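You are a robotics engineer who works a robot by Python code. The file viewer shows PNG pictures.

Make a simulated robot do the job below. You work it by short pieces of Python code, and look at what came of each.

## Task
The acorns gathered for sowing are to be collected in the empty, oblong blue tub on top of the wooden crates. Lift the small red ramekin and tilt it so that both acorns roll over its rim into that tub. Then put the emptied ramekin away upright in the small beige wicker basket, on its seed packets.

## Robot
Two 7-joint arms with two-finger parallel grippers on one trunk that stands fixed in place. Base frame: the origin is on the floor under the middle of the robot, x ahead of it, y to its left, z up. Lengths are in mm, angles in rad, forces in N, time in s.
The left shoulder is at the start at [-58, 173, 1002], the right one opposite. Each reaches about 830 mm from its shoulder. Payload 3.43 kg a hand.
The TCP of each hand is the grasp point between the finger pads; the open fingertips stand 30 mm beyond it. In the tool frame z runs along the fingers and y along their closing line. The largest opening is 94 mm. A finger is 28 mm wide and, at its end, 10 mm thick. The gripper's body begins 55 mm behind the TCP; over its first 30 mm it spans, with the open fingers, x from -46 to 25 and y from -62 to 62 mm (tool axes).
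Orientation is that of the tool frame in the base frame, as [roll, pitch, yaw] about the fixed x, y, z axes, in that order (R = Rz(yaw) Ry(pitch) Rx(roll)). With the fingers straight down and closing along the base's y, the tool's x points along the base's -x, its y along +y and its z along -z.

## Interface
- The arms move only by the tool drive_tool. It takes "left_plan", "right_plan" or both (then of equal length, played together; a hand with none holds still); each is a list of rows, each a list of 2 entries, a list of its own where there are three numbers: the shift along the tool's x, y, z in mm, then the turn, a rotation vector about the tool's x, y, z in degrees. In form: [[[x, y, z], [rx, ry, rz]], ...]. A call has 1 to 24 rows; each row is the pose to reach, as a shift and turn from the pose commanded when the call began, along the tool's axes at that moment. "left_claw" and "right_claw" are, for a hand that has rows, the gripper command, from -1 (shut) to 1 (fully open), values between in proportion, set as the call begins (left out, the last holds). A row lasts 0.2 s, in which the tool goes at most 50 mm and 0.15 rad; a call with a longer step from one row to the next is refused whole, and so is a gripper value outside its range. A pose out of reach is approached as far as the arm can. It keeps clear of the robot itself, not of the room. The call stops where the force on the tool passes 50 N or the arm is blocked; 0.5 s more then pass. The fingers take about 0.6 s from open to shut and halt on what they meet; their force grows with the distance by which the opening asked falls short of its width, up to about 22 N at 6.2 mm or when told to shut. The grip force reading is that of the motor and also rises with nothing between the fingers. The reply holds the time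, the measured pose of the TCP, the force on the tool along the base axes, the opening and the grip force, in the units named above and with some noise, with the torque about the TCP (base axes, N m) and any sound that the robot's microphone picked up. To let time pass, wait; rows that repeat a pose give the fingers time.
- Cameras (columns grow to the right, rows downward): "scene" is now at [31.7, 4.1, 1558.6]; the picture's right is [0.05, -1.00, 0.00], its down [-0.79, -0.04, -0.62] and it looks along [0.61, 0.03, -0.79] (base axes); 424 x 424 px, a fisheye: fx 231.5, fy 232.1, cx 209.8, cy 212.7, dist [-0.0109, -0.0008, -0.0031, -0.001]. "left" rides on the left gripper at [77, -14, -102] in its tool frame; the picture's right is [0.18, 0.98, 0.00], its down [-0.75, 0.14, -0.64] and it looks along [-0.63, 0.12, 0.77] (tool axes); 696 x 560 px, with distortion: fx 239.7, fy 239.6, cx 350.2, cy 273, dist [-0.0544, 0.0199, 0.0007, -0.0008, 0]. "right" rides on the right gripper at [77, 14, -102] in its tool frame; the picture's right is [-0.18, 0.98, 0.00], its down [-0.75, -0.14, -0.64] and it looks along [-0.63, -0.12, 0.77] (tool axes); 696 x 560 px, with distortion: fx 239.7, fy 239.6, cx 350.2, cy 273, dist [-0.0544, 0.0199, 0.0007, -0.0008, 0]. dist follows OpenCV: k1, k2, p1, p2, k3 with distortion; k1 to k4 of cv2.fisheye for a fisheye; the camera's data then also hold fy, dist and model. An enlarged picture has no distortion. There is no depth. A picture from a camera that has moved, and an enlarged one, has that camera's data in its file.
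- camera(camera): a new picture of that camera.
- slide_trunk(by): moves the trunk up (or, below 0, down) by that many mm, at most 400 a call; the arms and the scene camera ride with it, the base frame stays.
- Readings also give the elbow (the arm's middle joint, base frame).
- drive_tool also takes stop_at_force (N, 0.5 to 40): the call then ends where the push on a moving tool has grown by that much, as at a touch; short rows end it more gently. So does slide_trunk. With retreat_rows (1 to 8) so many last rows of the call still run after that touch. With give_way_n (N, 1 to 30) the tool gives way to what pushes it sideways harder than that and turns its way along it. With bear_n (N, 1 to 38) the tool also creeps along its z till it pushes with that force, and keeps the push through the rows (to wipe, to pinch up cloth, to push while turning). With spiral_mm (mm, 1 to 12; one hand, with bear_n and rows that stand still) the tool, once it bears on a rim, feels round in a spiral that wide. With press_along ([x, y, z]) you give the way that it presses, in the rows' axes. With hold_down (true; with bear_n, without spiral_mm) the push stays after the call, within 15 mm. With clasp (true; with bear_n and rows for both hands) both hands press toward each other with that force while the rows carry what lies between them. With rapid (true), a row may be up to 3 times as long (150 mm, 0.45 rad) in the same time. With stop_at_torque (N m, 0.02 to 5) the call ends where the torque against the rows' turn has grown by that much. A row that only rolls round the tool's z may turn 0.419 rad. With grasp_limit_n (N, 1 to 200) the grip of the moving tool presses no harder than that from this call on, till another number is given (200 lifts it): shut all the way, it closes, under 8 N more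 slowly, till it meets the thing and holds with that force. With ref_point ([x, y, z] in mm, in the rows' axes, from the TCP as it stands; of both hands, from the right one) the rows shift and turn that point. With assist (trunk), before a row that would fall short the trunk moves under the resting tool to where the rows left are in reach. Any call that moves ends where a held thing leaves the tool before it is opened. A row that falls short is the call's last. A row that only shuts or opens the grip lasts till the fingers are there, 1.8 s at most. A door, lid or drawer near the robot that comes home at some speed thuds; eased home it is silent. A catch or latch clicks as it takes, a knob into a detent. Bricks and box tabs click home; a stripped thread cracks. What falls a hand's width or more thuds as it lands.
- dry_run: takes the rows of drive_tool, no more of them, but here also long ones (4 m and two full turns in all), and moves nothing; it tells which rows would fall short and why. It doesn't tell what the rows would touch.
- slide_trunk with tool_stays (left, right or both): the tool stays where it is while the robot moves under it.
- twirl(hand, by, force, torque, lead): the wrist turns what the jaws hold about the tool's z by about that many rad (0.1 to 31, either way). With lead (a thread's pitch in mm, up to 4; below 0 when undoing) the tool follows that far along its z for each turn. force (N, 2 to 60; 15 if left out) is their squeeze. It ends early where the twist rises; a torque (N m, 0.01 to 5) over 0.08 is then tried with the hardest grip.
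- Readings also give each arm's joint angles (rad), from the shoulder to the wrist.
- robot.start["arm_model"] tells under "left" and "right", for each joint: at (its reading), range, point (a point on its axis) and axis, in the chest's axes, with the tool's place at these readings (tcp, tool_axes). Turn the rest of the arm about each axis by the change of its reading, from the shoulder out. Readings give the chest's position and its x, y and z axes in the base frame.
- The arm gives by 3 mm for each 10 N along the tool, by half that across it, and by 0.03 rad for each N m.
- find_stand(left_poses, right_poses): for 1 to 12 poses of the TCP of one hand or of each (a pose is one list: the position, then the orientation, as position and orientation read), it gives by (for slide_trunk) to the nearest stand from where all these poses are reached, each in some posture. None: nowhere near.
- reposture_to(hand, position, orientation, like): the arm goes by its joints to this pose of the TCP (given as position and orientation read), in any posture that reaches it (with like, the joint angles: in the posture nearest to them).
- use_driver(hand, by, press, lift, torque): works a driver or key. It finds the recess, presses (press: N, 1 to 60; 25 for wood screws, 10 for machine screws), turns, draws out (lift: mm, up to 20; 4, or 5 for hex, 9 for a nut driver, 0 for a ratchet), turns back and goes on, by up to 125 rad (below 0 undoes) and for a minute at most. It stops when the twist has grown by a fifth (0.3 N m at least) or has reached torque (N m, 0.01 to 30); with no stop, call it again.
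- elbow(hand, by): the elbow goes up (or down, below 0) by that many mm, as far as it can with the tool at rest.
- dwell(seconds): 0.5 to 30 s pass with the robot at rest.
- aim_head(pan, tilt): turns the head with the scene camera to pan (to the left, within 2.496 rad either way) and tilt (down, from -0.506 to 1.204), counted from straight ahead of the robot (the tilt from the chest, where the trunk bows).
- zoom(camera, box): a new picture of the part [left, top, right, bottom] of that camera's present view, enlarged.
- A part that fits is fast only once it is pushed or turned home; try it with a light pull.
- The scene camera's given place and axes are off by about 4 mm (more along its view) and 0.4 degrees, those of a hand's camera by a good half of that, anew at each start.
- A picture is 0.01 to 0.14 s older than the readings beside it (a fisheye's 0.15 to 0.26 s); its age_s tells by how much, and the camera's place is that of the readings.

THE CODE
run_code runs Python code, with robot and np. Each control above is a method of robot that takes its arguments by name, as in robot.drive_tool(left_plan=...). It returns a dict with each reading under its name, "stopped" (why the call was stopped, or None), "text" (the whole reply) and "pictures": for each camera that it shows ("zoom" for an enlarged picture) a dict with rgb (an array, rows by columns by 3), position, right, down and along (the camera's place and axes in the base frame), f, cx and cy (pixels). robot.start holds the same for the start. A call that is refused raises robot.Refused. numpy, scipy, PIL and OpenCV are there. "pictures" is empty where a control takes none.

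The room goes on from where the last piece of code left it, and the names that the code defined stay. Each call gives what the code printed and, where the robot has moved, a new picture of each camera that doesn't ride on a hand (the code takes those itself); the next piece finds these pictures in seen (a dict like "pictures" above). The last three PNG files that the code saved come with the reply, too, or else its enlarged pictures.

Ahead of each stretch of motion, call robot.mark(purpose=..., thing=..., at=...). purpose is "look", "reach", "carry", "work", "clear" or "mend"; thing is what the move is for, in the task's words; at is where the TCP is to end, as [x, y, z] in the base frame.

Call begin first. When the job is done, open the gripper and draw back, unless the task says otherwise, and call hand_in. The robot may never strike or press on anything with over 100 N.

Request:
begin()

```text
The code runs in /workdir/runs/start0.
time_s: 0.0
left_position: [197.8, 304.3, 1227.8]
left_orientation: [-3.141, -0.001, -3.14]
left_wrist_force: [0.3, 0.1, -0.6]
left_moment: [0.01, 0.0, -0.01]
left_finger_gap: 94.2
left_grip_force: 0.1
left_joint angles: [0.567, -0.34, 0.424, 1.41, -0.188, 1.838, -0.244]
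left_elbow: [-69.6, 228.2, 1320.2]
right_position: [296.1, 31.3, 1151.0]
right_orientation: [-3.141, 0.0, -3.142]
right_wrist_force: [-0.4, 0.1, -0.6]
right_moment: [0.01, 0.01, 0.04]
right_finger_gap: 94.2
right_grip_force: 0.1
right_joint angles: [-0.723, 0.36, 0.159, 1.276, -0.393, 1.684, 0.84]
right_elbow: [90.6, -179.4, 1287.3]
trunk travel left (down, up): [-279.0, 57.0]
chest position: [-87.9, 0.3, 1004.9]
chest axes: [[0.9896, 0.0004, -0.1441], [-0.0004, 1.0, 0.0], [0.1441, 0.0001, 0.9896]]
head pan, tilt: [0.054, 0.908]
at 0 s; pictures: scene
```

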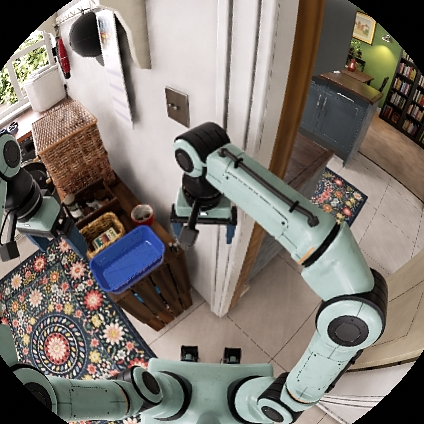

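```python
from PIL import Image
print(robot.start.keys())
print(robot.start['arm_model'])
z=robot.zoom(camera='scene',box=[60,170,190,300])
print(z['text'])
p=z['pictures']['zoom']; print({k:v for k,v in p.items() if k!='rgb'}, p['rgb'].shape)
Image.fromarray(p['rgb']).save('z0.png')
Z0=p
L0=robot.camera(camera='left')['pictures']['left']
R0=robot.camera(camera='right')['pictures']['right']
Image.fromarray(L0['rgb']).save('l0.png');Image.fromarray(R0['rgb']).save('r0.png')
print({k:v for k,v in L0.items() if k!='rgb'})
print({k:v for k,v in R0.items() if k!='rgb'})
```

```text
dict_keys(['stopped', 'text', 'time_s', 'left_position', 'left_orientation', 'left_wrist_force', 'left_moment', 'left_finger_gap', 'left_grip_force', 'left_joint angles', 'left_elbow', 'right_position', 'right_orientation', 'right_wrist_force', 'right_moment', 'right_finger_gap', 'right_grip_force', 'right_joint angles', 'right_elbow', 'trunk travel left (down, up)', 'chest position', 'chest axes', 'head pan, tilt', 'pictures', 'arm_model'])
{'left': {'at': [0.56671, -0.34034, 0.42429, 1.41023, -0.18867, 1.83731, -0.244], 'range': [[-2.25147, 2.25147], [-1.46608, 2.05949], [-2.56563, 2.56563], [0.03491, 2.56563], [-2.86234, 2.86234], [-2.00713, 2.00713], [-3.00197, 3.00197]], 'point': [[30.0, 119.2, -148.5], [30.0, 173.4, 0.0], [2.8, 188.4, 91.6], [-27.2, 230.9, 314.1], [42.1, 257.3, 383.4], [221.9, 304.6, 463.4], [232.0, 304.6, 394.1]], 'axis': [[0.0, 0.3429, 0.9394], [-0.5369, 0.7925, -0.2893], [0.2817, -0.1549, -0.9469], [-0.1619, 0.9651, -0.206], [-0.8885, -0.2334, -0.395], [-0.2396, 0.9703, -0.0344], [-0.1435, -0.0003, 0.9897]], 'slides': [False, False, False, False, False, False, False], 'tcp': [251.4, 304.6, 260.5], 'tool_axes': [[-0.9897, -0.0004, -0.1435], [-0.0004, 1.0, 0.0003], [0.1435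, 0.0003, -0.9897]]}, 'right': {'at': [-0.72257, 0.35884, 0.15865, 1.27531, -0.39218, 1.68354, 0.8395], 'range': [[-2.25147, 2.25147], [-1.46608, 2.05949], [-2.56563, 2.56563], [0.03491, 2.56563], [-2.86234, 2.86234], [-2.00713, 2.00713], [-3.00197, 3.00197]], 'point': [[30.0, -119.2, -148.5], [30.0, -173.4, 0.0], [55.5, -183.4, 92.8], [135.8, -178.0, 306.6], [199.7, -119.4, 359.6], [329.2, 30.3, 401.5], [339.3, 30.3, 332.3]], 'axis': [[0.0, 0.3429, -0.9394], [-0.6614, 0.7046, 0.2572], [0.2635, -0.1028, 0.9592], [-0.7641, 0.5848, 0.2725], [0.6401, 0.7398, 0.2071], [-0.7368, 0.6675, -0.1073], [0.1442, 0.0001, -0.9896]], 'slides': [False, False, False, False, False, False, False], 'tcp': [358.8, 30.4, 198.7], 'tool_axes': [[-0.9896, -0.0004, -0.1442], [-0.0004, 1.0, 0.0], [0.1442, 0.0001, -0.9896]]}}
2.52 times; it has an f, cx and cy of its own
{'position': array([  31.7,    4.1, 1558.6]), 'right': array([ 0.0544, -0.9985,  0.    ]), 'down': array([-0.7871, -0.0429, -0.6153]), 'along': array([ 0.6144,  0.0335, -0.7883]), 'f': 584.5, 'cx': 474.1, 'cy': 138.1, 'age_s': 0.184} (424, 424, 3)
{'position': array([ 120.1,  290.6, 1329.3]), 'right': array([-1.827e-01,  9.832e-01,  5.000e-04]), 'down': array([0.7536, 0.1397, 0.6423]), 'along': array([ 0.6315,  0.1177, -0.7664]), 'f': 239.7, 'cx': 350.2, 'cy': 273.0, 'fy': 239.6, 'dist': array([-0.0544,  0.0199,  0.0007, -0.0008,  0.    ]), 'model': 'radial', 'age_s': 0.05}
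{'position': array([ 219.8,   44.8, 1253.3]), 'right': array([ 1.842e-01,  9.829e-01, -2.000e-04]), 'down': array([ 0.7543, -0.1413,  0.6411]), 'along': array([ 0.6301, -0.1182, -0.7674]), 'f': 239.7, 'cx': 350.2, 'cy': 273.0, 'fy': 239.6, 'dist': array([-0.0544,  0.0199,  0.0007, -0.0008,  0.    ]), 'model': 'radial', 'age_s': 0.029}
at 0 s; pictures: z0.png, l0.png, r0.png
```

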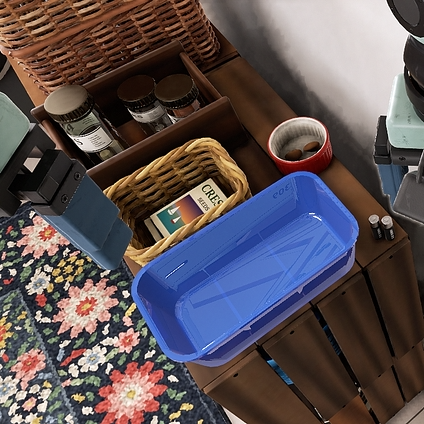

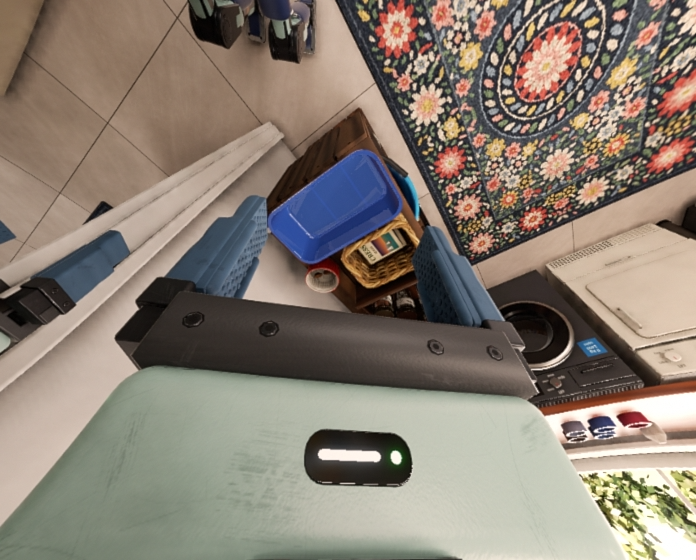

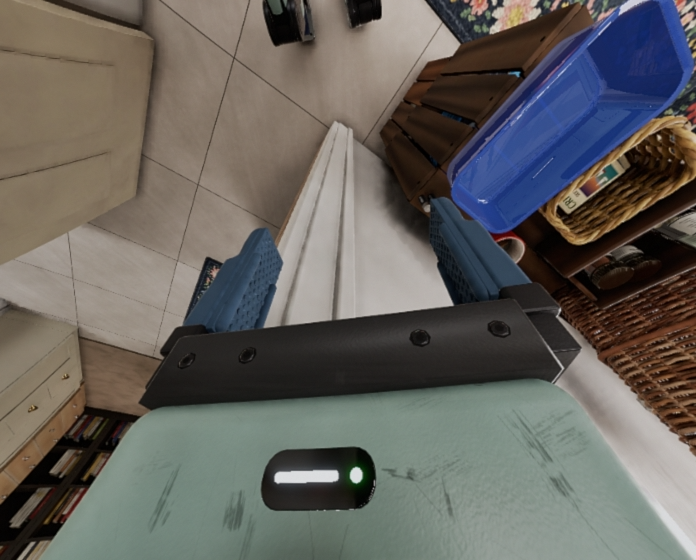

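```python
import cv2
def zoom(cam,box,name=None,scale=2):
    p=robot.zoom(camera=cam,box=box)['pictures']['zoom']
    if name:
        im=Image.fromarray(p['rgb']); im=im.resize((int(im.width*scale),int(im.height*scale)),Image.LANCZOS); im.save(name)
    return p
def info(p): print({k:v for k,v in p.items() if k!='rgb'}, p['rgb'].shape)
ZS=zoom('scene',[75,185,185,295],'a.png',2); info(ZS)
ZL=zoom('left',[255,140,435,320],'b.png',1.5); info(ZL)
ZR=zoom('right',[420,0,696,300],'c.png',1.5); info(ZR)
```

```text
{'position': array([  31.7,    4.1, 1558.6]), 'right': array([ 0.0544, -0.9985,  0.    ]), 'down': array([-0.7871, -0.0429, -0.6153]), 'along': array([ 0.6144,  0.0335, -0.7883]), 'f': 717.6, 'cx': 501.1, 'cy': 108.0, 'age_s': 0.184} (424, 424, 3)
{'position': array([ 120.1,  290.6, 1329.3]), 'right': array([-1.827e-01,  9.832e-01,  5.000e-04]), 'down': array([0.7536, 0.1397, 0.6423]), 'along': array([ 0.6315,  0.1177, -0.7664]), 'f': 733.8, 'cx': 363.9, 'cy': 416.6, 'age_s': 0.05} (562, 696, 3)
{'position': array([ 219.8,   44.8, 1253.3]), 'right': array([ 1.842e-01,  9.829e-01, -2.000e-04]), 'down': array([ 0.7543, -0.1413,  0.6411]), 'along': array([ 0.6301, -0.1182, -0.7674]), 'f': 431.4, 'cx': 30.0, 'cy': 511.8, 'age_s': 0.029} (562, 696, 3)
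at 0 s; pictures: a.png, b.png, c.png
```

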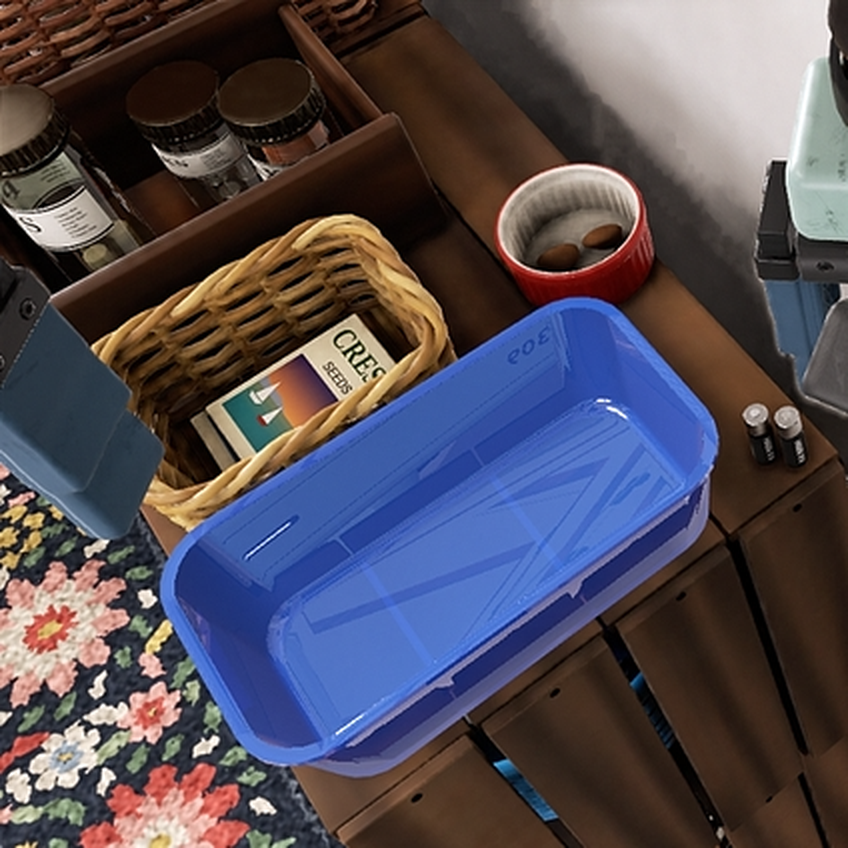

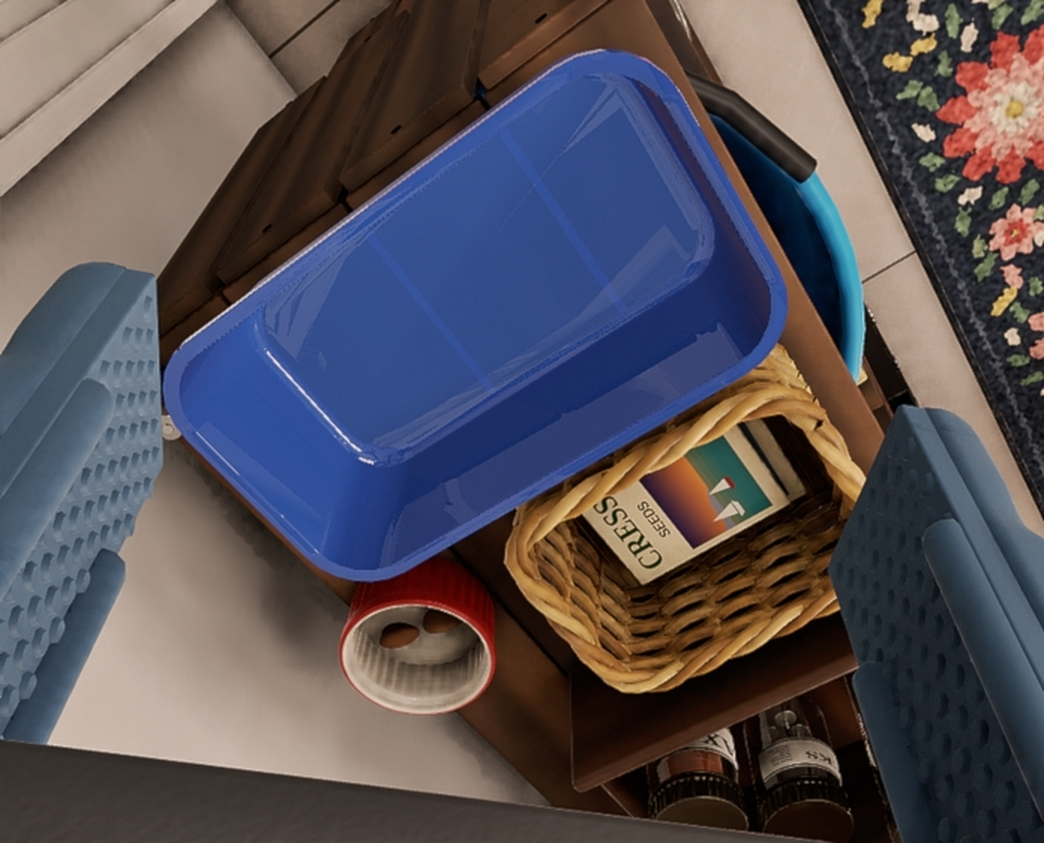

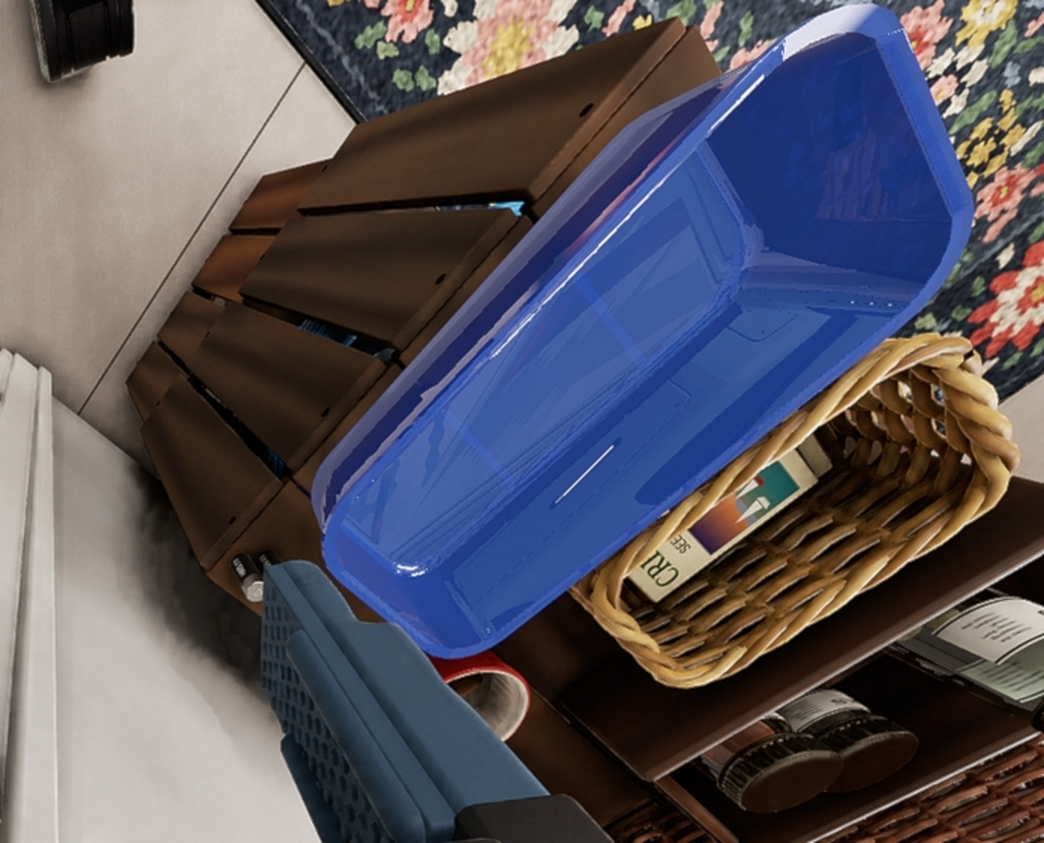

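```python
np.set_printoptions(precision=1,suppress=True)
def ray(p,u,v,s=1):
    u=(u+0.5)/s-0.5; v=(v+0.5)/s-0.5
    if 'dist' in p and p.get('model')=='radial':
        K=np.array([[p['f'],0,p['cx']],[0,p['fy'],p['cy']],[0,0,1]])
        x,y=cv2.undistortPoints(np.array([[[u,v]]],float),K,np.array(p['dist']))[0,0]
    elif 'dist' in p:
        K=np.array([[p['f'],0,p['cx']],[0,p['fy'],p['cy']],[0,0,1]])
        x,y=cv2.fisheye.undistortPoints(np.array([[[u,v]]],float),K,np.array(p['dist']))[0,0]
    else:
        x=(u-p['cx'])/p['f']; y=(v-p['cy'])/p['f']
    d=p['along']+x*p['right']+y*p['down']
    return np.array(p['position'],float), d/np.linalg.norm(d)
def tri(*rs):
    A=np.zeros((3,3));b=np.zeros(3)
    for o,d in rs:
        M=np.eye(3)-np.outer(d,d);A+=M;b+=M@o
    X=np.linalg.solve(A,b)
    return X,[round(float(np.linalg.norm(np.cross(X-o,d))),1) for o,d in rs]
def atz(r,z):
    o,d=r; return o+d*(z-o[2])/d[2]
def proj(p,X,s=1):
    X=np.atleast_2d(X)-p['position']
    x=X@p['right'];y=X@p['down'];z=X@p['along']
    if 'dist' in p:
        K=np.array([[p['f'],0,p['cx']],[0,p['fy'],p['cy']],[0,0,1]])
        P=np.stack([x,y,z],1).reshape(-1,1,3)
        if p.get('model')=='radial': uv=cv2.projectPoints(P,np.zeros(3),np.zeros(3),K,np.array(p['dist']))[0][:,0]
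        else: uv=cv2.fisheye.projectPoints(P,np.zeros(3),np.zeros(3),K,np.array(p['dist']))[0][:,0]
    else: uv=np.stack([p['cx']+p['f']*x/z,p['cy']+p['f']*y/z],1)
    return (uv+0.5)*s-0.5
S=lambda u,v:ray(ZS,u,v,2); Lr=lambda u,v:ray(ZL,u,v,1.5); Rr=lambda u,v:ray(ZR,u,v,1.5)
print('ramekin rim c',tri(S(570,221),Lr(417,657)))
print('packet corner C',tri(S(354,315),Lr(643,584),Rr(655,601)))
print('packet corner teal',tri(S(206,408),Lr(790,500),Rr(817,480)))
print('sail',tri(S(268,418),Lr(724,487),Rr(752,487)))
print('acorn1',tri(S(604,237),Lr(400,635)))
print('acorn2',tri(S(558,258),Lr(440,620)))
print('battery',tri(S(757,414),Rr(268,572)),tri(S(788,418),Rr(254,590)),tri(S(788,418),Lr(168,427)))
print('caddy corner',tri(S(396,116),Lr(577,790),Rr(650,780)))
print('tub corner by ramekin',tri(S(590,298),Lr(360,580),Rr(468,656)))
print('tub corner far',tri(S(163,580),Lr(785,315),Rr(972,235)))
print('tub corner near',tri(S(280,765),Lr(620,52),Rr(880,8)))
print('tub corner 4',tri(S(718,450),Lr(165,385),Rr(325,555)))
print('basket corner',tri(S(350,216),Lr(640,690),Rr(690,685)))
print('crate corner',tri(S(838,455),Rr(205,570)))
print('crate corner2',tri(S(338,835),Rr(690,25)))
print('crate gap',tri(S(473,727),Lr(481,92),Rr(527,210)))
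```

```text
ramekin rim c (array([550.3, 296.2, 861. ]), [5.9, 5.9])
packet corner C (array([486.3, 414.8, 844.8]), [5.2, 5.2, 0.3])
packet corner teal (array([418.2, 477.4, 845.6]), [5.5, 6.0, 0.6])
sail (array([414.8, 440.1, 846.5]), [4.1, 4.8, 0.8])
acorn1 (array([561.3, 284.4, 831.3]), [5.8, 5.8])
acorn2 (array([538. , 306.2, 839.4]), [5.5, 5.5])
battery (array([368.4, 133.4, 957.1]), [8.4, 8.4]) (array([398.1, 133.7, 908.4]), [2.5, 2.5]) (array([441.9, 151.1, 827.7]), [3.6, 3.6])
caddy corner (array([578.4, 394.1, 920.9]), [5.0, 5.4, 1.1])
tub corner by ramekin (array([467.9, 260.7, 901.3]), [6.2, 5.4, 3.3])
tub corner far (array([292.8, 421.5, 906.7]), [3.3, 3.2, 0.4])
tub corner near (array([211. , 332.8, 915.8]), [2.1, 5.6, 5.7])
tub corner 4 (array([381. , 170.5, 899.6]), [3.1, 8.3, 5.3])
basket corner (array([526.3, 418.4, 889.4]), [5.4, 5.5, 2.2])
crate corner (array([376.7, 104.9, 914.3]), [1.2, 1.2])
crate corner2 (array([205.1, 335.5, 826.7]), [0.4, 0.4])
crate gap (array([257.2, 286.7, 819.9]), [4.9, 5.8, 1.1])
at 0 s; pictures: none, as the robot has not moved
```

```python
print('wall floor R', atz(Rr(52,398),0), atz(Rr(140,462),0))
print('wall floor L', atz(Lr(222,2),0), atz(Lr(298,92),0))
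print('crate back edge', atz(S(838,455),820), atz(S(428,14),820), atz(S(640,235),820))
print('crate near edge', atz(S(338,835),820), atz(S(473,727),820), atz(S(728,537),820))
print('crate R', atz(Rr(205,570),820), atz(Rr(690,25),820))
print('crate back edge L', atz(Lr(460,713),820), atz(Lr(550,803),820),atz(Lr(345,600),820))
ZS2=zoom('scene',[122,194,162,234],'a.png',2); info(ZS2)
ZL2=zoom('left',[292,250,352,310],'b.png',1.5); info(ZL2)
ZL3=zoom('left',[330,205,430,300],'c.png',1.5); info(ZL3)
```

```text
wall floor R [441.7  14.8   0. ] [571.5 153.1   0. ]
wall floor L [424.3  -4.5   0. ] [499.6  78.9   0. ]
crate back edge [427.6 121.  820. ] [772.6 466.7 820. ] [579.5 268.7 820. ]
crate near edge [207.  338.9 820. ] [262.2 287.7 820. ] [373.4 175.7 820. ]
crate R [419.8 120.2 820. ] [204.7 339.7 820. ]
crate back edge L [622.8 327.6 820. ] [698.6 401.1 820. ] [542.4 248.1 820. ]
{'position': array([  31.7,    4.1, 1558.6]), 'right': array([ 0.1, -1. ,  0. ]), 'down': array([-0.8, -0. , -0.6]), 'along': array([ 0.6,  0. , -0.8]), 'f': 1581.7, 'cx': 694.0, 'cy': 202.3, 'age_s': 0.184} (424, 424, 3)
{'position': array([ 120.1,  290.6, 1329.3]), 'right': array([-0.2,  1. ,  0. ]), 'down': array([0.8, 0.1, 0.6]), 'along': array([ 0.6,  0.1, -0.8]), 'f': 2235.6, 'cx': 611.9, 'cy': 215.2, 'age_s': 0.05} (562, 696, 3)
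{'position': array([ 120.1,  290.6, 1329.3]), 'right': array([-0.2,  1. ,  0. ]), 'down': array([0.8, 0.1, 0.6]), 'along': array([ 0.6,  0.1, -0.8]), 'f': 1403.4, 'cx': 171.0, 'cy': 402.8, 'age_s': 0.05} (562, 696, 3)
at 0 s; pictures: a.png, b.png, c.png
```

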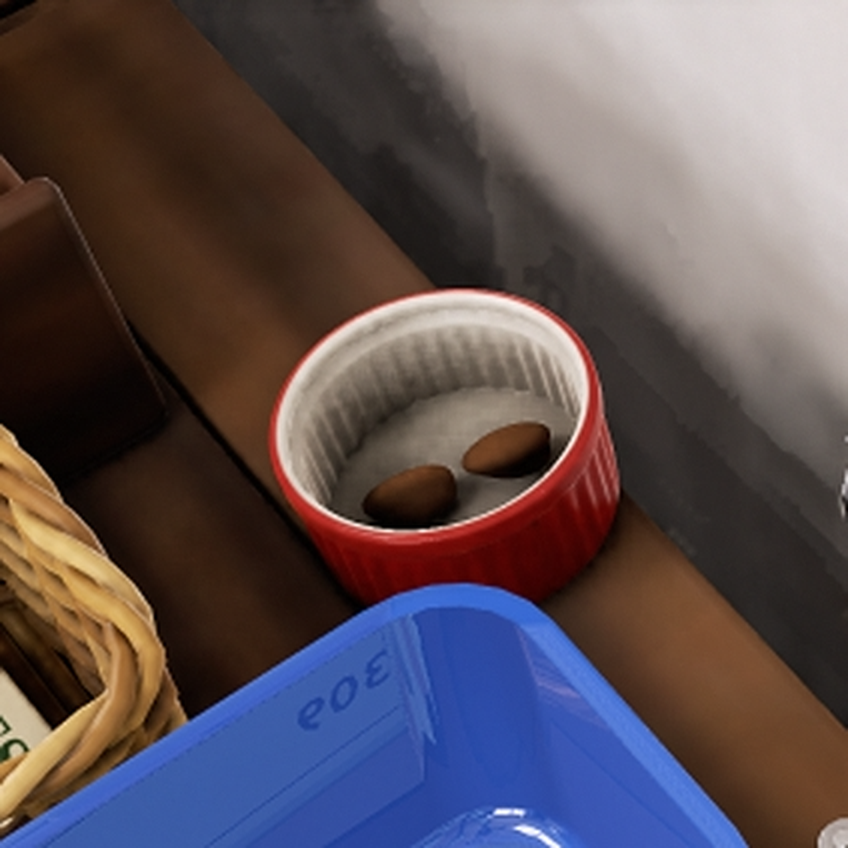

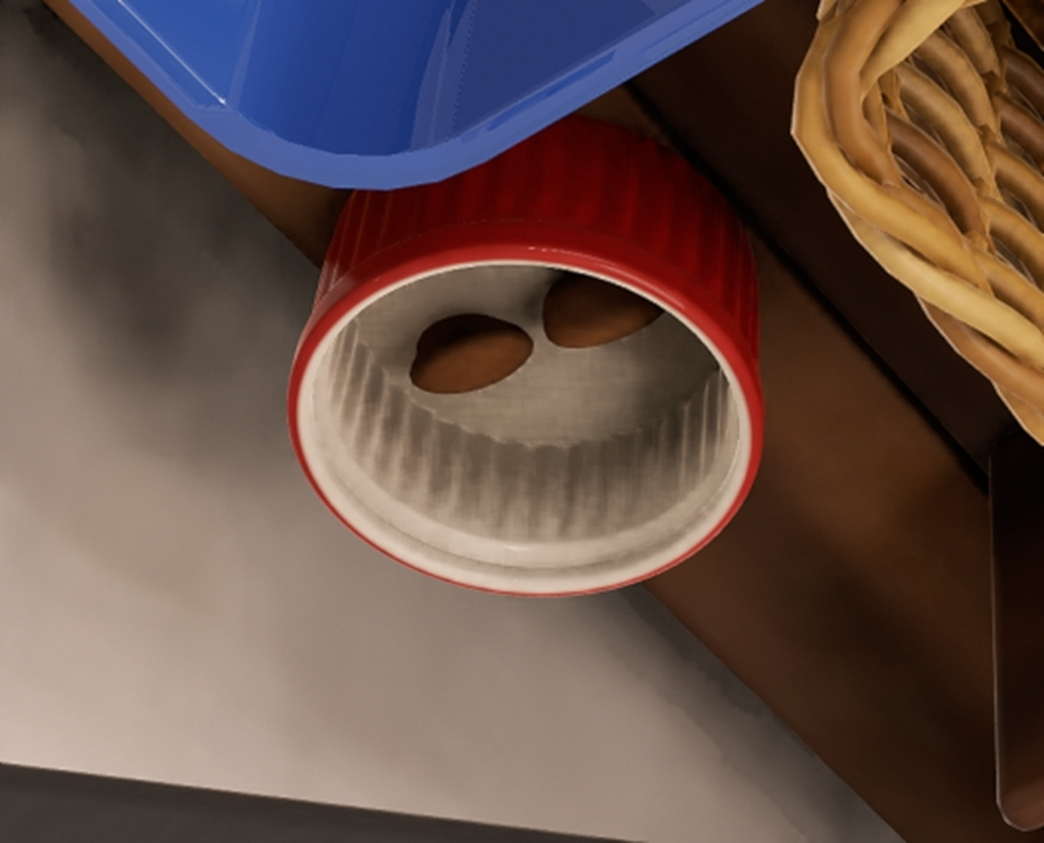

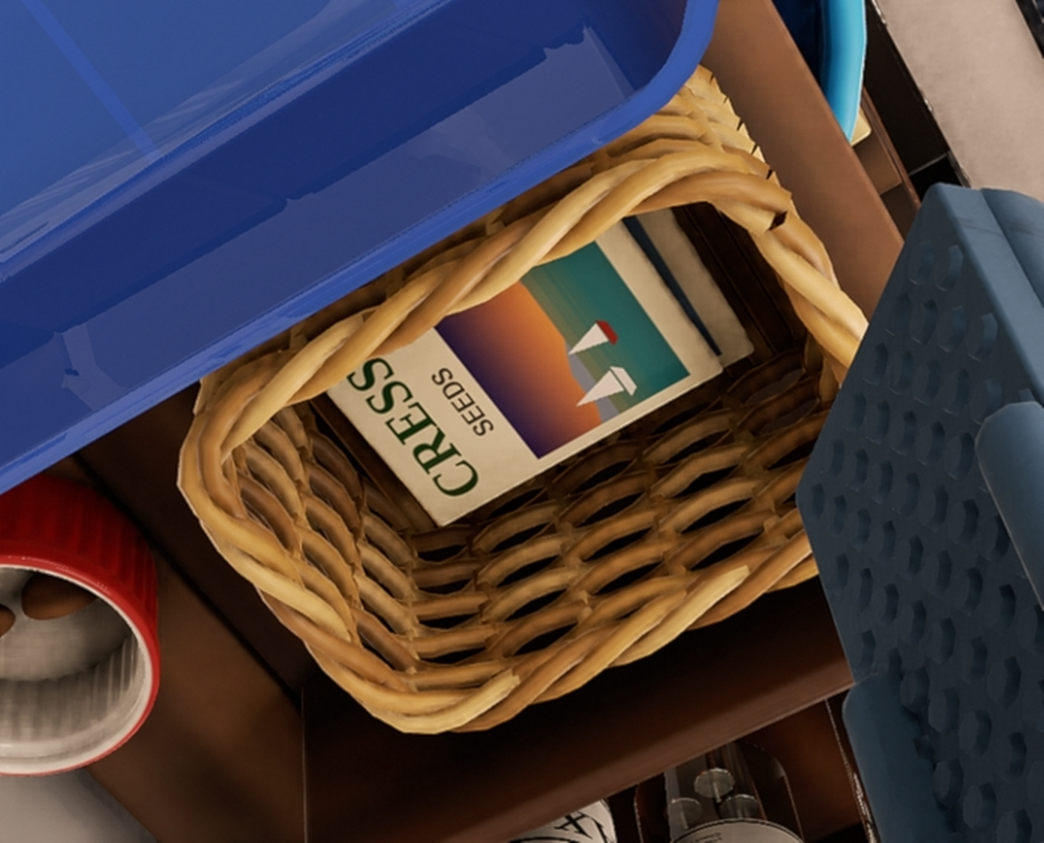

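```python
from scipy.optimize import least_squares
from scipy.spatial.transform import Rotation as Rot
from scipy.ndimage import map_coordinates
def rim_pts(p,c,rmin,rmax,n=72):
    # white->red boundary going outward
    im=p['rgb'].astype(float); red=(im[...,0]-(im[...,1]+im[...,2])/2)
    g=im[...,1]
    out=[]
    for t in np.linspace(0,2*np.pi,n,endpoint=False):
        r=np.arange(rmin,rmax,0.25); u=c[0]+r*np.cos(t); v=c[1]+r*np.sin(t)
        ok=(u>0)&(v>0)&(u<im.shape[1]-1)&(v<im.shape[0]-1)
        rr=map_coordinates(red,[v,u],order=1)*ok; gg=map_coordinates(g,[v,u],order=1)
        idx=[i for i in range(12,len(r)) if rr[i]>60 and rr[i-1]<=60 and gg[i-12:i].max()>120]
        if idx: out.append((u[idx[0]],v[idx[0]]))
    return np.array(out)
pS=rim_pts(ZS2,(217,206),40,100); pL=rim_pts(ZL2,(350,285),90,180)
print(len(pS),len(pL))
def circ(P):
    A=np.c_[2*P[:,:2],np.ones(len(P))]; s=np.linalg.lstsq(A,(P[:,:2]**2).sum(1),rcond=None)[0]
    r=np.sqrt(s[2]+s[0]**2+s[1]**2); return s[:2],round(r,2),round(float(np.std(np.linalg.norm(P[:,:2]-s[:2],axis=1))),2)
for z in (855,860,865,870,875):
    print(z,circ(np.array([atz(ray(ZS2,*q),z) for q in pS])),circ(np.array([atz(ray(ZL2,*q),z) for q in pL])))
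def top(p,z,x0=150,x1=750,y0=80,y1=620,s=1.5):
    xs=np.arange(x1,x0,-1/s); ys=np.arange(y1,y0,-1/s)
    X,Y=np.meshgrid(xs,ys,indexing='ij')
    uv=proj(p,np.stack([X.ravel(),Y.ravel(),np.full(X.size,z)],1)).reshape(*X.shape,2).astype(np.float32)
    im=cv2.remap(p['rgb'],uv[...,0],uv[...,1],cv2.INTER_LINEAR)
    for x in range(int(np.ceil(x0/50)*50),x1,50):
        r=int((x1-x)*s); cv2.line(im,(0,r),(im.shape[1],r),(0,255,0),1); cv2.putText(im,str(x),(2,r-2),0,0.4,(255,255,0))
    for y in range(int(np.ceil(y0/50)*50),y1,50):
        c=int((y1-y)*s); cv2.line(im,(c,0),(c,im.shape[0]),(0,255,0),1); cv2.putText(im,str(y),(c+2,12),0,0.4,(255,255,0))
    return im
Image.fromarray(top(ZS,903)).save('a.png');Image.fromarray(top(ZL,903)).save('b.png');Image.fromarray(top(ZR,903)).save('c.png')
```

```text
72 72
855 (array([564.4, 303. ]), np.float64(43.11), 0.13) (array([551.4, 295. ]), np.float64(42.38), 0.18)
860 (array([560.6, 300.9]), np.float64(42.8), 0.13) (array([546.8, 294.9]), np.float64(41.94), 0.18)
865 (array([556.8, 298.8]), np.float64(42.49), 0.13) (array([542.3, 294.9]), np.float64(41.49), 0.18)
870 (array([553. , 296.7]), np.float64(42.19), 0.13) (array([537.7, 294.8]), np.float64(41.04), 0.17)
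875 (array([549.2, 294.5]), np.float64(41.88), 0.13) (array([533.2, 294.8]), np.float64(40.6), 0.17)
at 0 s; pictures: a.png, b.png, c.png
```

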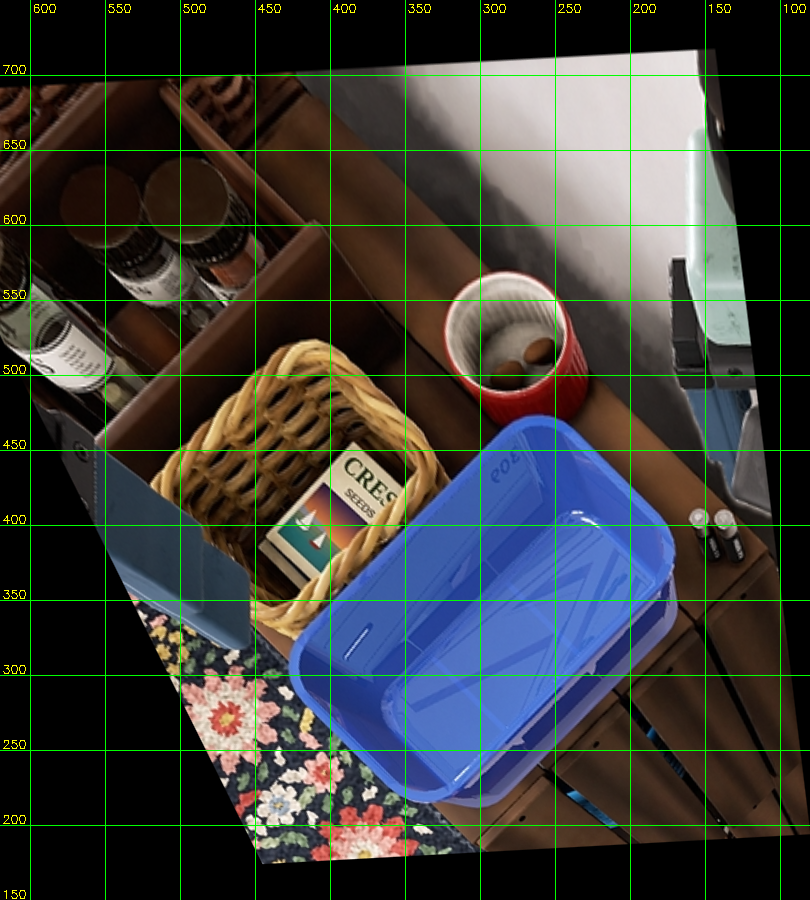

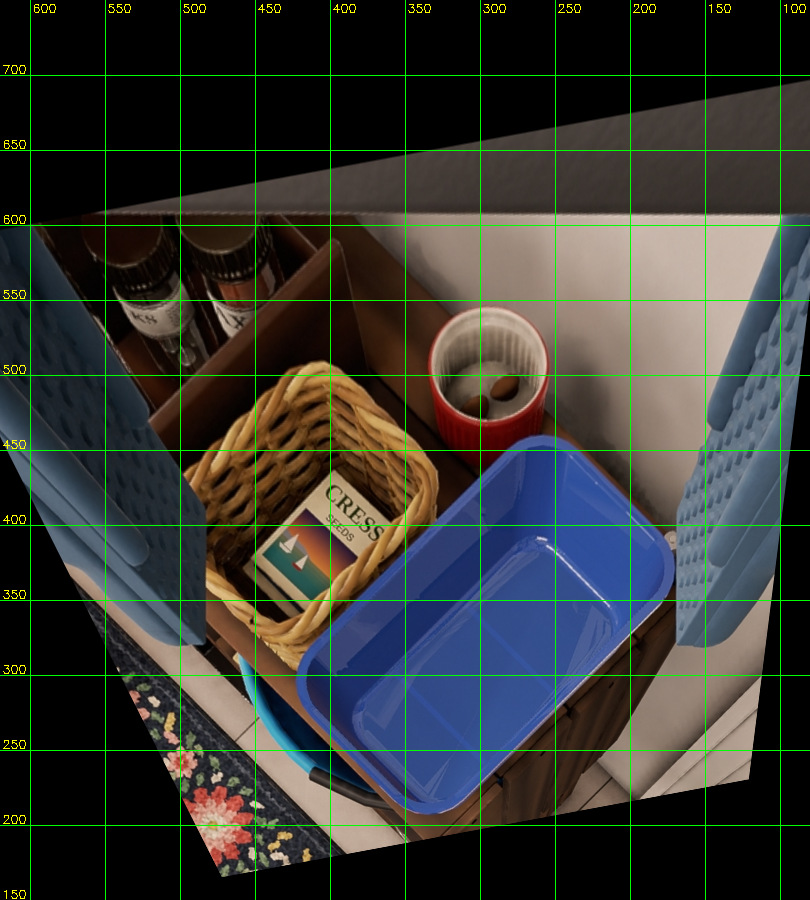

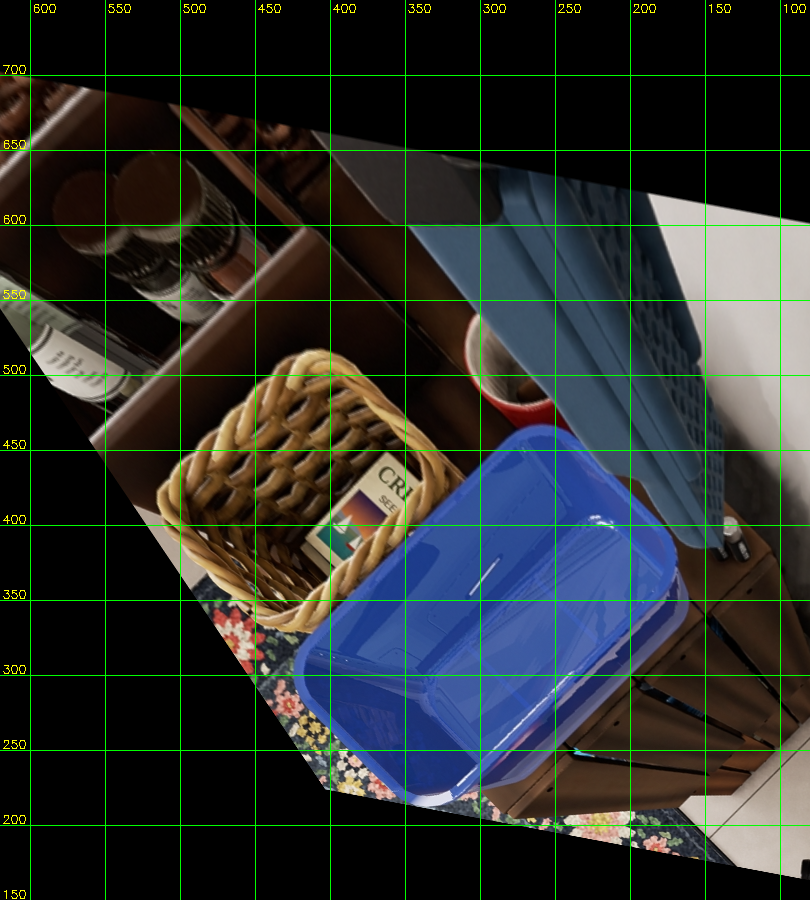

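```python
SC=robot.start['pictures']['scene']
wn=np.array([-0.731,0.682,0]); w0=np.array([441.7,14.8,0])
def onwall(r): o,d=r; return o+d*((w0-o)@wn)/(d@wn)
for q in [(165,86),(188,95),(189,127),(167,116),(133,128),(125,120)]: print(q,onwall(ray(SC,*q)))
print('ramekin to wall',(np.array([547,296,0])-w0)@wn)
EZ=np.array([0,0,1.]); R_dn=np.diag([-1.,1,-1])
def hd(az): return np.array([np.cos(np.radians(az)),np.sin(np.radians(az)),0])
def Rh(yaw,tilt):
    # tilt>0: top of the hand leans to tool +y (azimuth 90+yaw)
    return Rot.from_euler('z',yaw,degrees=True).as_matrix()@Rot.from_euler('x',-tilt,degrees=True).as_matrix()@R_dn
def eul(R): return Rot.from_matrix(R).as_euler('xyz')
cmdP=np.array(robot.start['left_position'],float); cmdR=Rot.from_euler('xyz',robot.start['left_orientation']).as_matrix()
def rows(poses):
    return [[(cmdR.T@(np.array(P)-cmdP)).tolist(),Rot.from_matrix(cmdR.T@R).as_rotvec(degrees=True).tolist()] for P,R in poses]
seq=[([520,257,950],Rh(-35,-5)),([523,262,870],Rh(-35,-5)),([515,262,985],Rh(-35,-5)),([400,245,990],Rh(35,10)),([345,285,1005],Rh(40,70)),([320,315,1020],Rh(40,105)),([305,330,1030],Rh(40,125))]
print(robot.dry_run(left_plan=rows(seq))['text'])
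seq2=seq[:6]+[([400,320,1010],Rh(45,40)),([454,393,980],Rh(45,-5)),([454,393,895],Rh(45,-5))]
print(robot.dry_run(left_plan=rows(seq2))['text'])
print(robot.find_stand(left_poses=[list(map(float,P))+eul(R).tolist() for P,R in seq+seq2[-2:]])['text'])
a=zoom('scene',[150,110,260,260],'a.png',2); b=zoom('scene',[0,110,110,280],'b.png',2)
```

```text
(165, 86) [ 557.4  138.8 1362.2]
(188, 95) [ 498.7   75.9 1360.9]
(189, 127) [ 500.9   78.2 1277.1]
(167, 116) [ 561.9  143.6 1275.1]
(133, 128) [ 726.   319.5 1143.9]
(125, 120) [ 766.8  363.2 1157.8]
ramekin to wall 114.8041
every row is in reach
every row is in reach
by: None
at 0 s; pictures: scene, a.png, b.png
```

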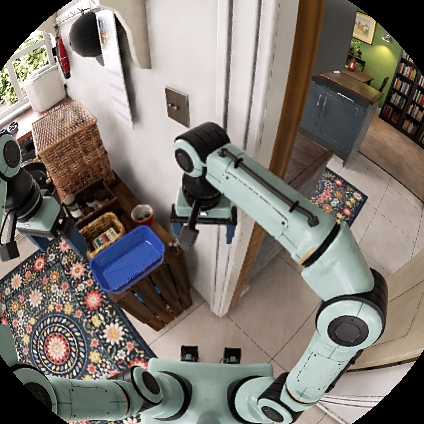

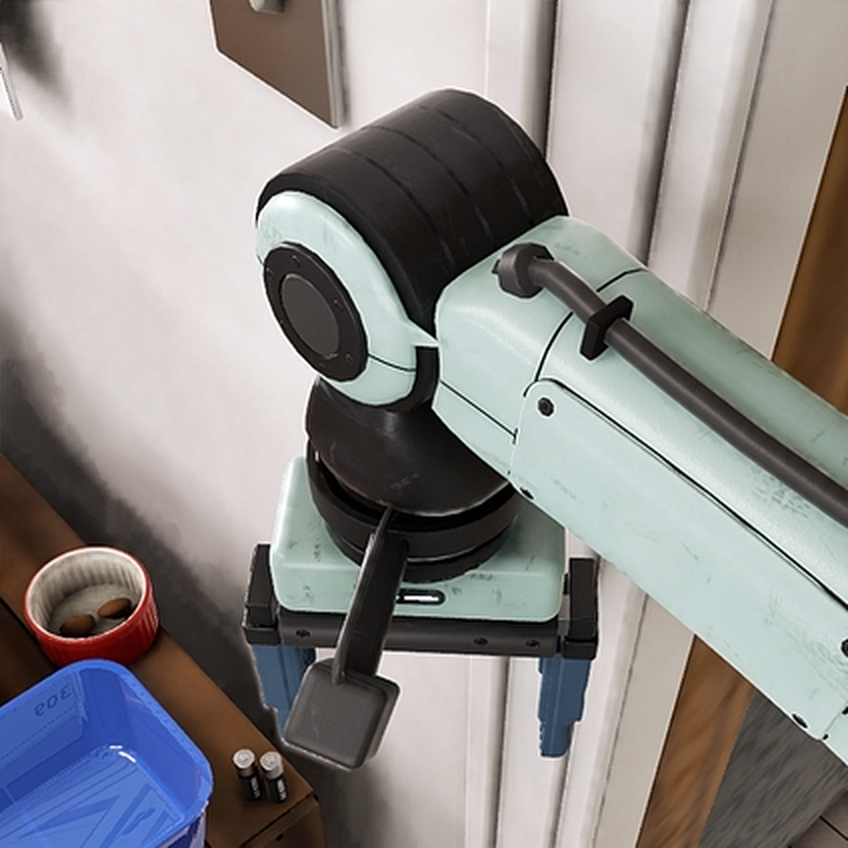

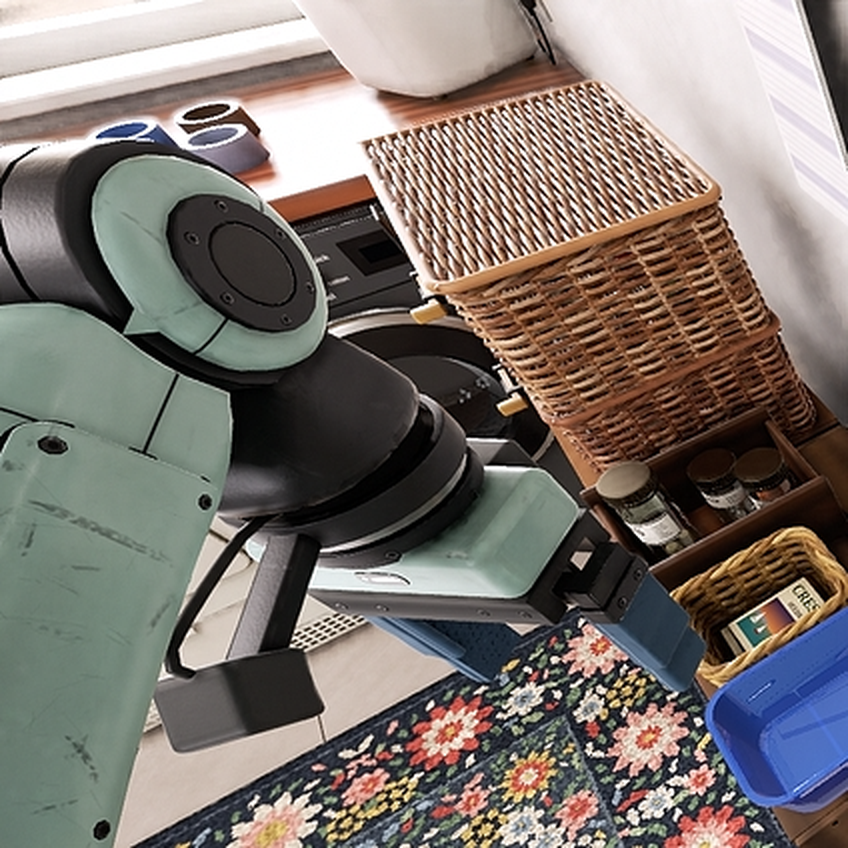

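```python
for P,R in seq+seq2[-3:]:
    print(P,robot.find_stand(left_poses=[list(map(float,P))+eul(R).tolist()])['text'])
AM=robot.start['arm_model']['left']
def fk(q,st=robot.start):
    C=np.array(st['chest axes']).T; c=np.array(st['chest position'])
    R=np.eye(3);t=np.zeros(3);pts=[]
    for i in range(7):
        p=np.array(AM['point'][i]);a=np.array(AM['axis'][i]);a=a/np.linalg.norm(a)
        pts.append(c+C@(R@p+t))
        Ri=Rot.from_rotvec(a*(q[i]-AM['at'][i])).as_matrix()
        t=R@(p-Ri@p)+t;R=R@Ri
    return c+C@(R@np.array(AM['tcp'])+t),C@R@np.array(AM['tool_axes']).T,pts
print(fk(AM['at'])[:2])
rg=np.array(AM['range'])
def ik(P,R,q0):
    def f(q):
        p,r,_=fk(q); return np.r_[p-P,300*Rot.from_matrix(r.T@R).as_rotvec(),2*(q-q0),1*((q-rg.mean(1))/(rg[:,1]-rg[:,0])*2)**3]
    s=least_squares(f,q0,bounds=(rg[:,0],rg[:,1]));return s.x,np.linalg.norm(s.fun[:6])
q=np.array(AM['at'])
for P,R in seq+seq2[-3:]:
    q,e=ik(np.array(P,float),R,q); pts=fk(q)[2]; print(P,np.round(q,2).tolist(),round(e,1),pts[3],pts[5])
```

```text
[520, 257, 950] by: 0.0
[523, 262, 870] by: 0.0
[515, 262, 985] by: None
[400, 245, 990] by: 0.0
[345, 285, 1005] by: 0.0
[320, 315, 1020] by: 0.0
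[305, 330, 1030] by: 0.0
[400, 320, 1010] by: 0.0
[454, 393, 980] by: None
[454, 393, 895] by: 0.0
(array([ 198.3,  305. , 1226.5]), array([[-1., -0., -0.],
       [-0.,  1.,  0.],
       [ 0.,  0., -1.]]))
[520, 257, 950] [0.11, 0.75, 0.31, 0.87, -0.66, 1.41, -0.47] 0.1 [ 210.7  261.7 1159.2] [ 509.7  242.5 1154.3]
[523, 262, 870] [0.17, 0.82, 0.29, 0.98, -0.67, 1.23, -0.43] 0.0 [ 220.3  271.6 1135. ] [ 512.7  247.5 1074.3]
[515, 262, 985] [0.09, 0.72, 0.31, 0.81, -0.64, 1.5, -0.51] 0.0 [ 206.   258.7 1168.4] [ 504.7  247.5 1189.3]
[400, 245, 990] [0.14, 0.23, 0.15, 1.57, -0.26, 1.1, 0.65] 0.0 [  89.5  288.1 1265.8] [ 379.5  274.2 1191.9]
[345, 285, 1005] [0.56, 0.08, -0.1, 2.03, 1.21, 1.19, -0.8] 0.1 [  32.9  316.5 1277.3] [ 221.1  432.6 1075.1]
[320, 315, 1020] [0.8, 0.34, -0.02, 2.03, 1.47, 1.77, -1.14] 0.0 [  72.2  369.9 1223.6] [192.6 466.7 966.9]
[305, 330, 1030] [0.96, 0.5, 0.18, 2.01, 1.53, 2.01, -1.22] 0.0 [  79.4  404.3 1182.6] [197.  458.6 912.4]
[400, 320, 1010] [0.57, 0.11, 0.16, 1.68, 0.5, 0.92, 0.01] 0.1 [  45.3  313.6 1274.3] [ 306.7  413.2 1167. ]
[454, 393, 980] [0.1, 0.61, -0.24, 0.86, -0.23, 1.48, 0.49] 0.1 [ 182.3  285.4 1187.4] [ 466.5  380.4 1184.3]
[454, 393, 895] [0.13, 0.66, -0.24, 1.05, -0.23, 1.25, 0.51] 0.0 [ 190.5  290.1 1173.1] [ 466.5  380.4 1099.3]
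at 0 s; pictures: scene
```

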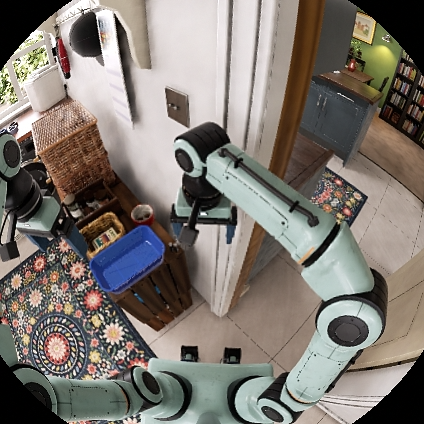

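```python
def ease(n,a=0.3,b=0.3):
    t=np.linspace(0,1,1001); v=np.ones_like(t)
    if a>0: v*=np.where(t<a,np.sin(np.pi/2*t/a),1)
    if b>0: v*=np.where(t>1-b,np.sin(np.pi/2*(1-t)/b),1)
    s=np.cumsum(v); s/=s[-1]; return np.interp(np.arange(1,n+1)/n,t,s)
def bez(pts,ss):
    pts=np.array(pts,float); t=np.linspace(0,1,400)[:,None,None]; Q=np.repeat(pts[None],400,0)
    while Q.shape[1]>1: Q=Q[:,:-1]*(1-t)+Q[:,1:]*t
    Q=Q[:,0]; L=np.r_[0,np.cumsum(np.linalg.norm(np.diff(Q[:,:3],axis=0),axis=1))]; L/=L[-1]
    return np.stack([np.interp(ss,L,Q[:,k]) for k in range(Q.shape[1])],1)
def steps(poses):
    ps=[(cmdP,cmdR)]+list(poses)
    return max(np.linalg.norm(np.array(b[0])-a[0]) for a,b in zip(ps,ps[1:])),max(Rot.from_matrix(a[1].T@b[1]).magnitude() for a,b in zip(ps,ps[1:]))
def meas(r): return np.array(r['left_position'],float),Rot.from_euler('xyz',r['left_orientation']).as_matrix()
def go(poses,**kw):
    global cmdP,cmdR,last
    r=robot.drive_tool(left_plan=rows(poses),**kw); last=r
    if r['stopped']: cmdP,cmdR=meas(r)
    else: cmdP,cmdR=np.array(poses[-1][0],float),poses[-1][1]
    print('\n'.join(l for l in r['text'].split('\n') if not l.startswith('right_')))
    P,R=meas(r); print('stopped',r['stopped'],'err',P-poses[-1][0],Rot.from_matrix(R@poses[-1][1].T).as_rotvec(degrees=True))
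    return r
ss=ease(15)
Ps=bez([cmdP,[330,292,1170],[495,258,1040],[517,254,945]],ss)
path=[(P,Rh(-35*s,-5*s)) for P,s in zip(Ps,ss)]
print(steps(path)); d=robot.dry_run(left_plan=rows(path))['text']; print(d)
if 'every row' in d:
    robot.mark(purpose='reach',thing='small red ramekin',at=[517,254,945])
    r=go(path,left_claw=-0.36)
    L1=robot.camera(camera='left')['pictures']['left']; Image.fromarray(L1['rgb']).save('a.png'); r1=r
```

```text
(np.float64(37.4890901901773), 0.05260772136748313)
every row is in reach
time_s: 3.5
left_position: [518.2, 253.0, 943.0]
left_orientation: [3.053, 0.002, 2.531]
left_wrist_force: [0.1, 0.1, 0.3]
left_moment: [-0.01, 0.02, 0.0]
left_finger_gap: 29.8
left_grip_force: 0.0
left_joint angles: [0.241, 0.778, 0.614, 0.916, -0.871, 1.456, -0.375]
left_elbow: [213.3, 281.4, 1147.4]
left joints allow a turn about the tool's z of: [2.618, -3.491]
trunk travel left (down, up): [-279.0, 57.0]
chest position: [-87.8, 0.3, 1005.0]
chest axes: [[0.9896, 0.0, -0.1441], [0.0, 1.0, 0.0], [0.1441, 0.0, 0.9896]]
head pan, tilt: [0.054, 0.908]
stopped None err [ 1.2 -1.  -2. ] [-0.  -0.1  0. ]
at 4 s; pictures: scene, a.png
```

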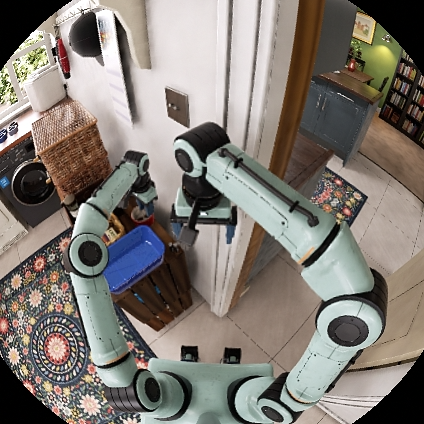

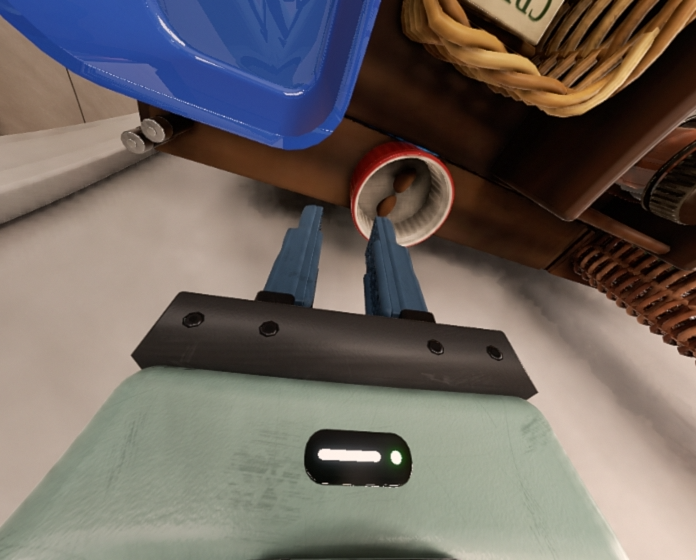

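```python
ZL4=zoom('left',[290,120,470,265],'a.png',1.5)
c=proj(ZL4,[547,295,861])[0]; print(c)
def rim_pts2(p,c,rmin,rmax,n=90,th=45,gmin=90):
    im=p['rgb'].astype(float); red=(im[...,0]-(im[...,1]+im[...,2])/2); g=im[...,1]; out=[]
    for t in np.linspace(0,2*np.pi,n,endpoint=False):
        r=np.arange(rmin,rmax,0.25); u=c[0]+r*np.cos(t); v=c[1]+r*np.sin(t)
        rr=map_coordinates(red,[v,u],order=1); gg=map_coordinates(g,[v,u],order=1)
        idx=[i for i in range(12,len(r)) if rr[i]>th and rr[i-1]<=th and gg[i-12:i].max()>gmin]
        if idx: out.append((u[idx[-1]],v[idx[-1]]))
    return np.array(out)
p4=rim_pts2(ZL4,c,110,240,th=60); print(len(p4))
for z in (850,855,860,865,870):
    print(z,circ(np.array([atz(ray(ZL4,*q),z) for q in p4])),circ(np.array([atz(ray(ZL2,*q),z) for q in pL])))
ZL5=zoom('left',[390,0,696,240],'b.png',1.5)
ZR2=zoom('right',[440,130,600,290],'c.png',1.5)
```

```text
[419.3 344.3]
77
850 (array([554.2, 298.8]), np.float64(43.6), 0.18) (array([555.9, 295. ]), np.float64(42.83), 0.18)
855 (array([551.3, 298.3]), np.float64(42.48), 0.18) (array([551.4, 295. ]), np.float64(42.38), 0.18)
860 (array([548.4, 297.8]), np.float64(41.36), 0.17) (array([546.8, 294.9]), np.float64(41.94), 0.18)
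865 (array([545.5, 297.3]), np.float64(40.24), 0.17) (array([542.3, 294.9]), np.float64(41.49), 0.18)
870 (array([542.6, 296.8]), np.float64(39.12), 0.17) (array([537.7, 294.8]), np.float64(41.04), 0.17)
at 4 s; pictures: a.png, b.png, c.png
```

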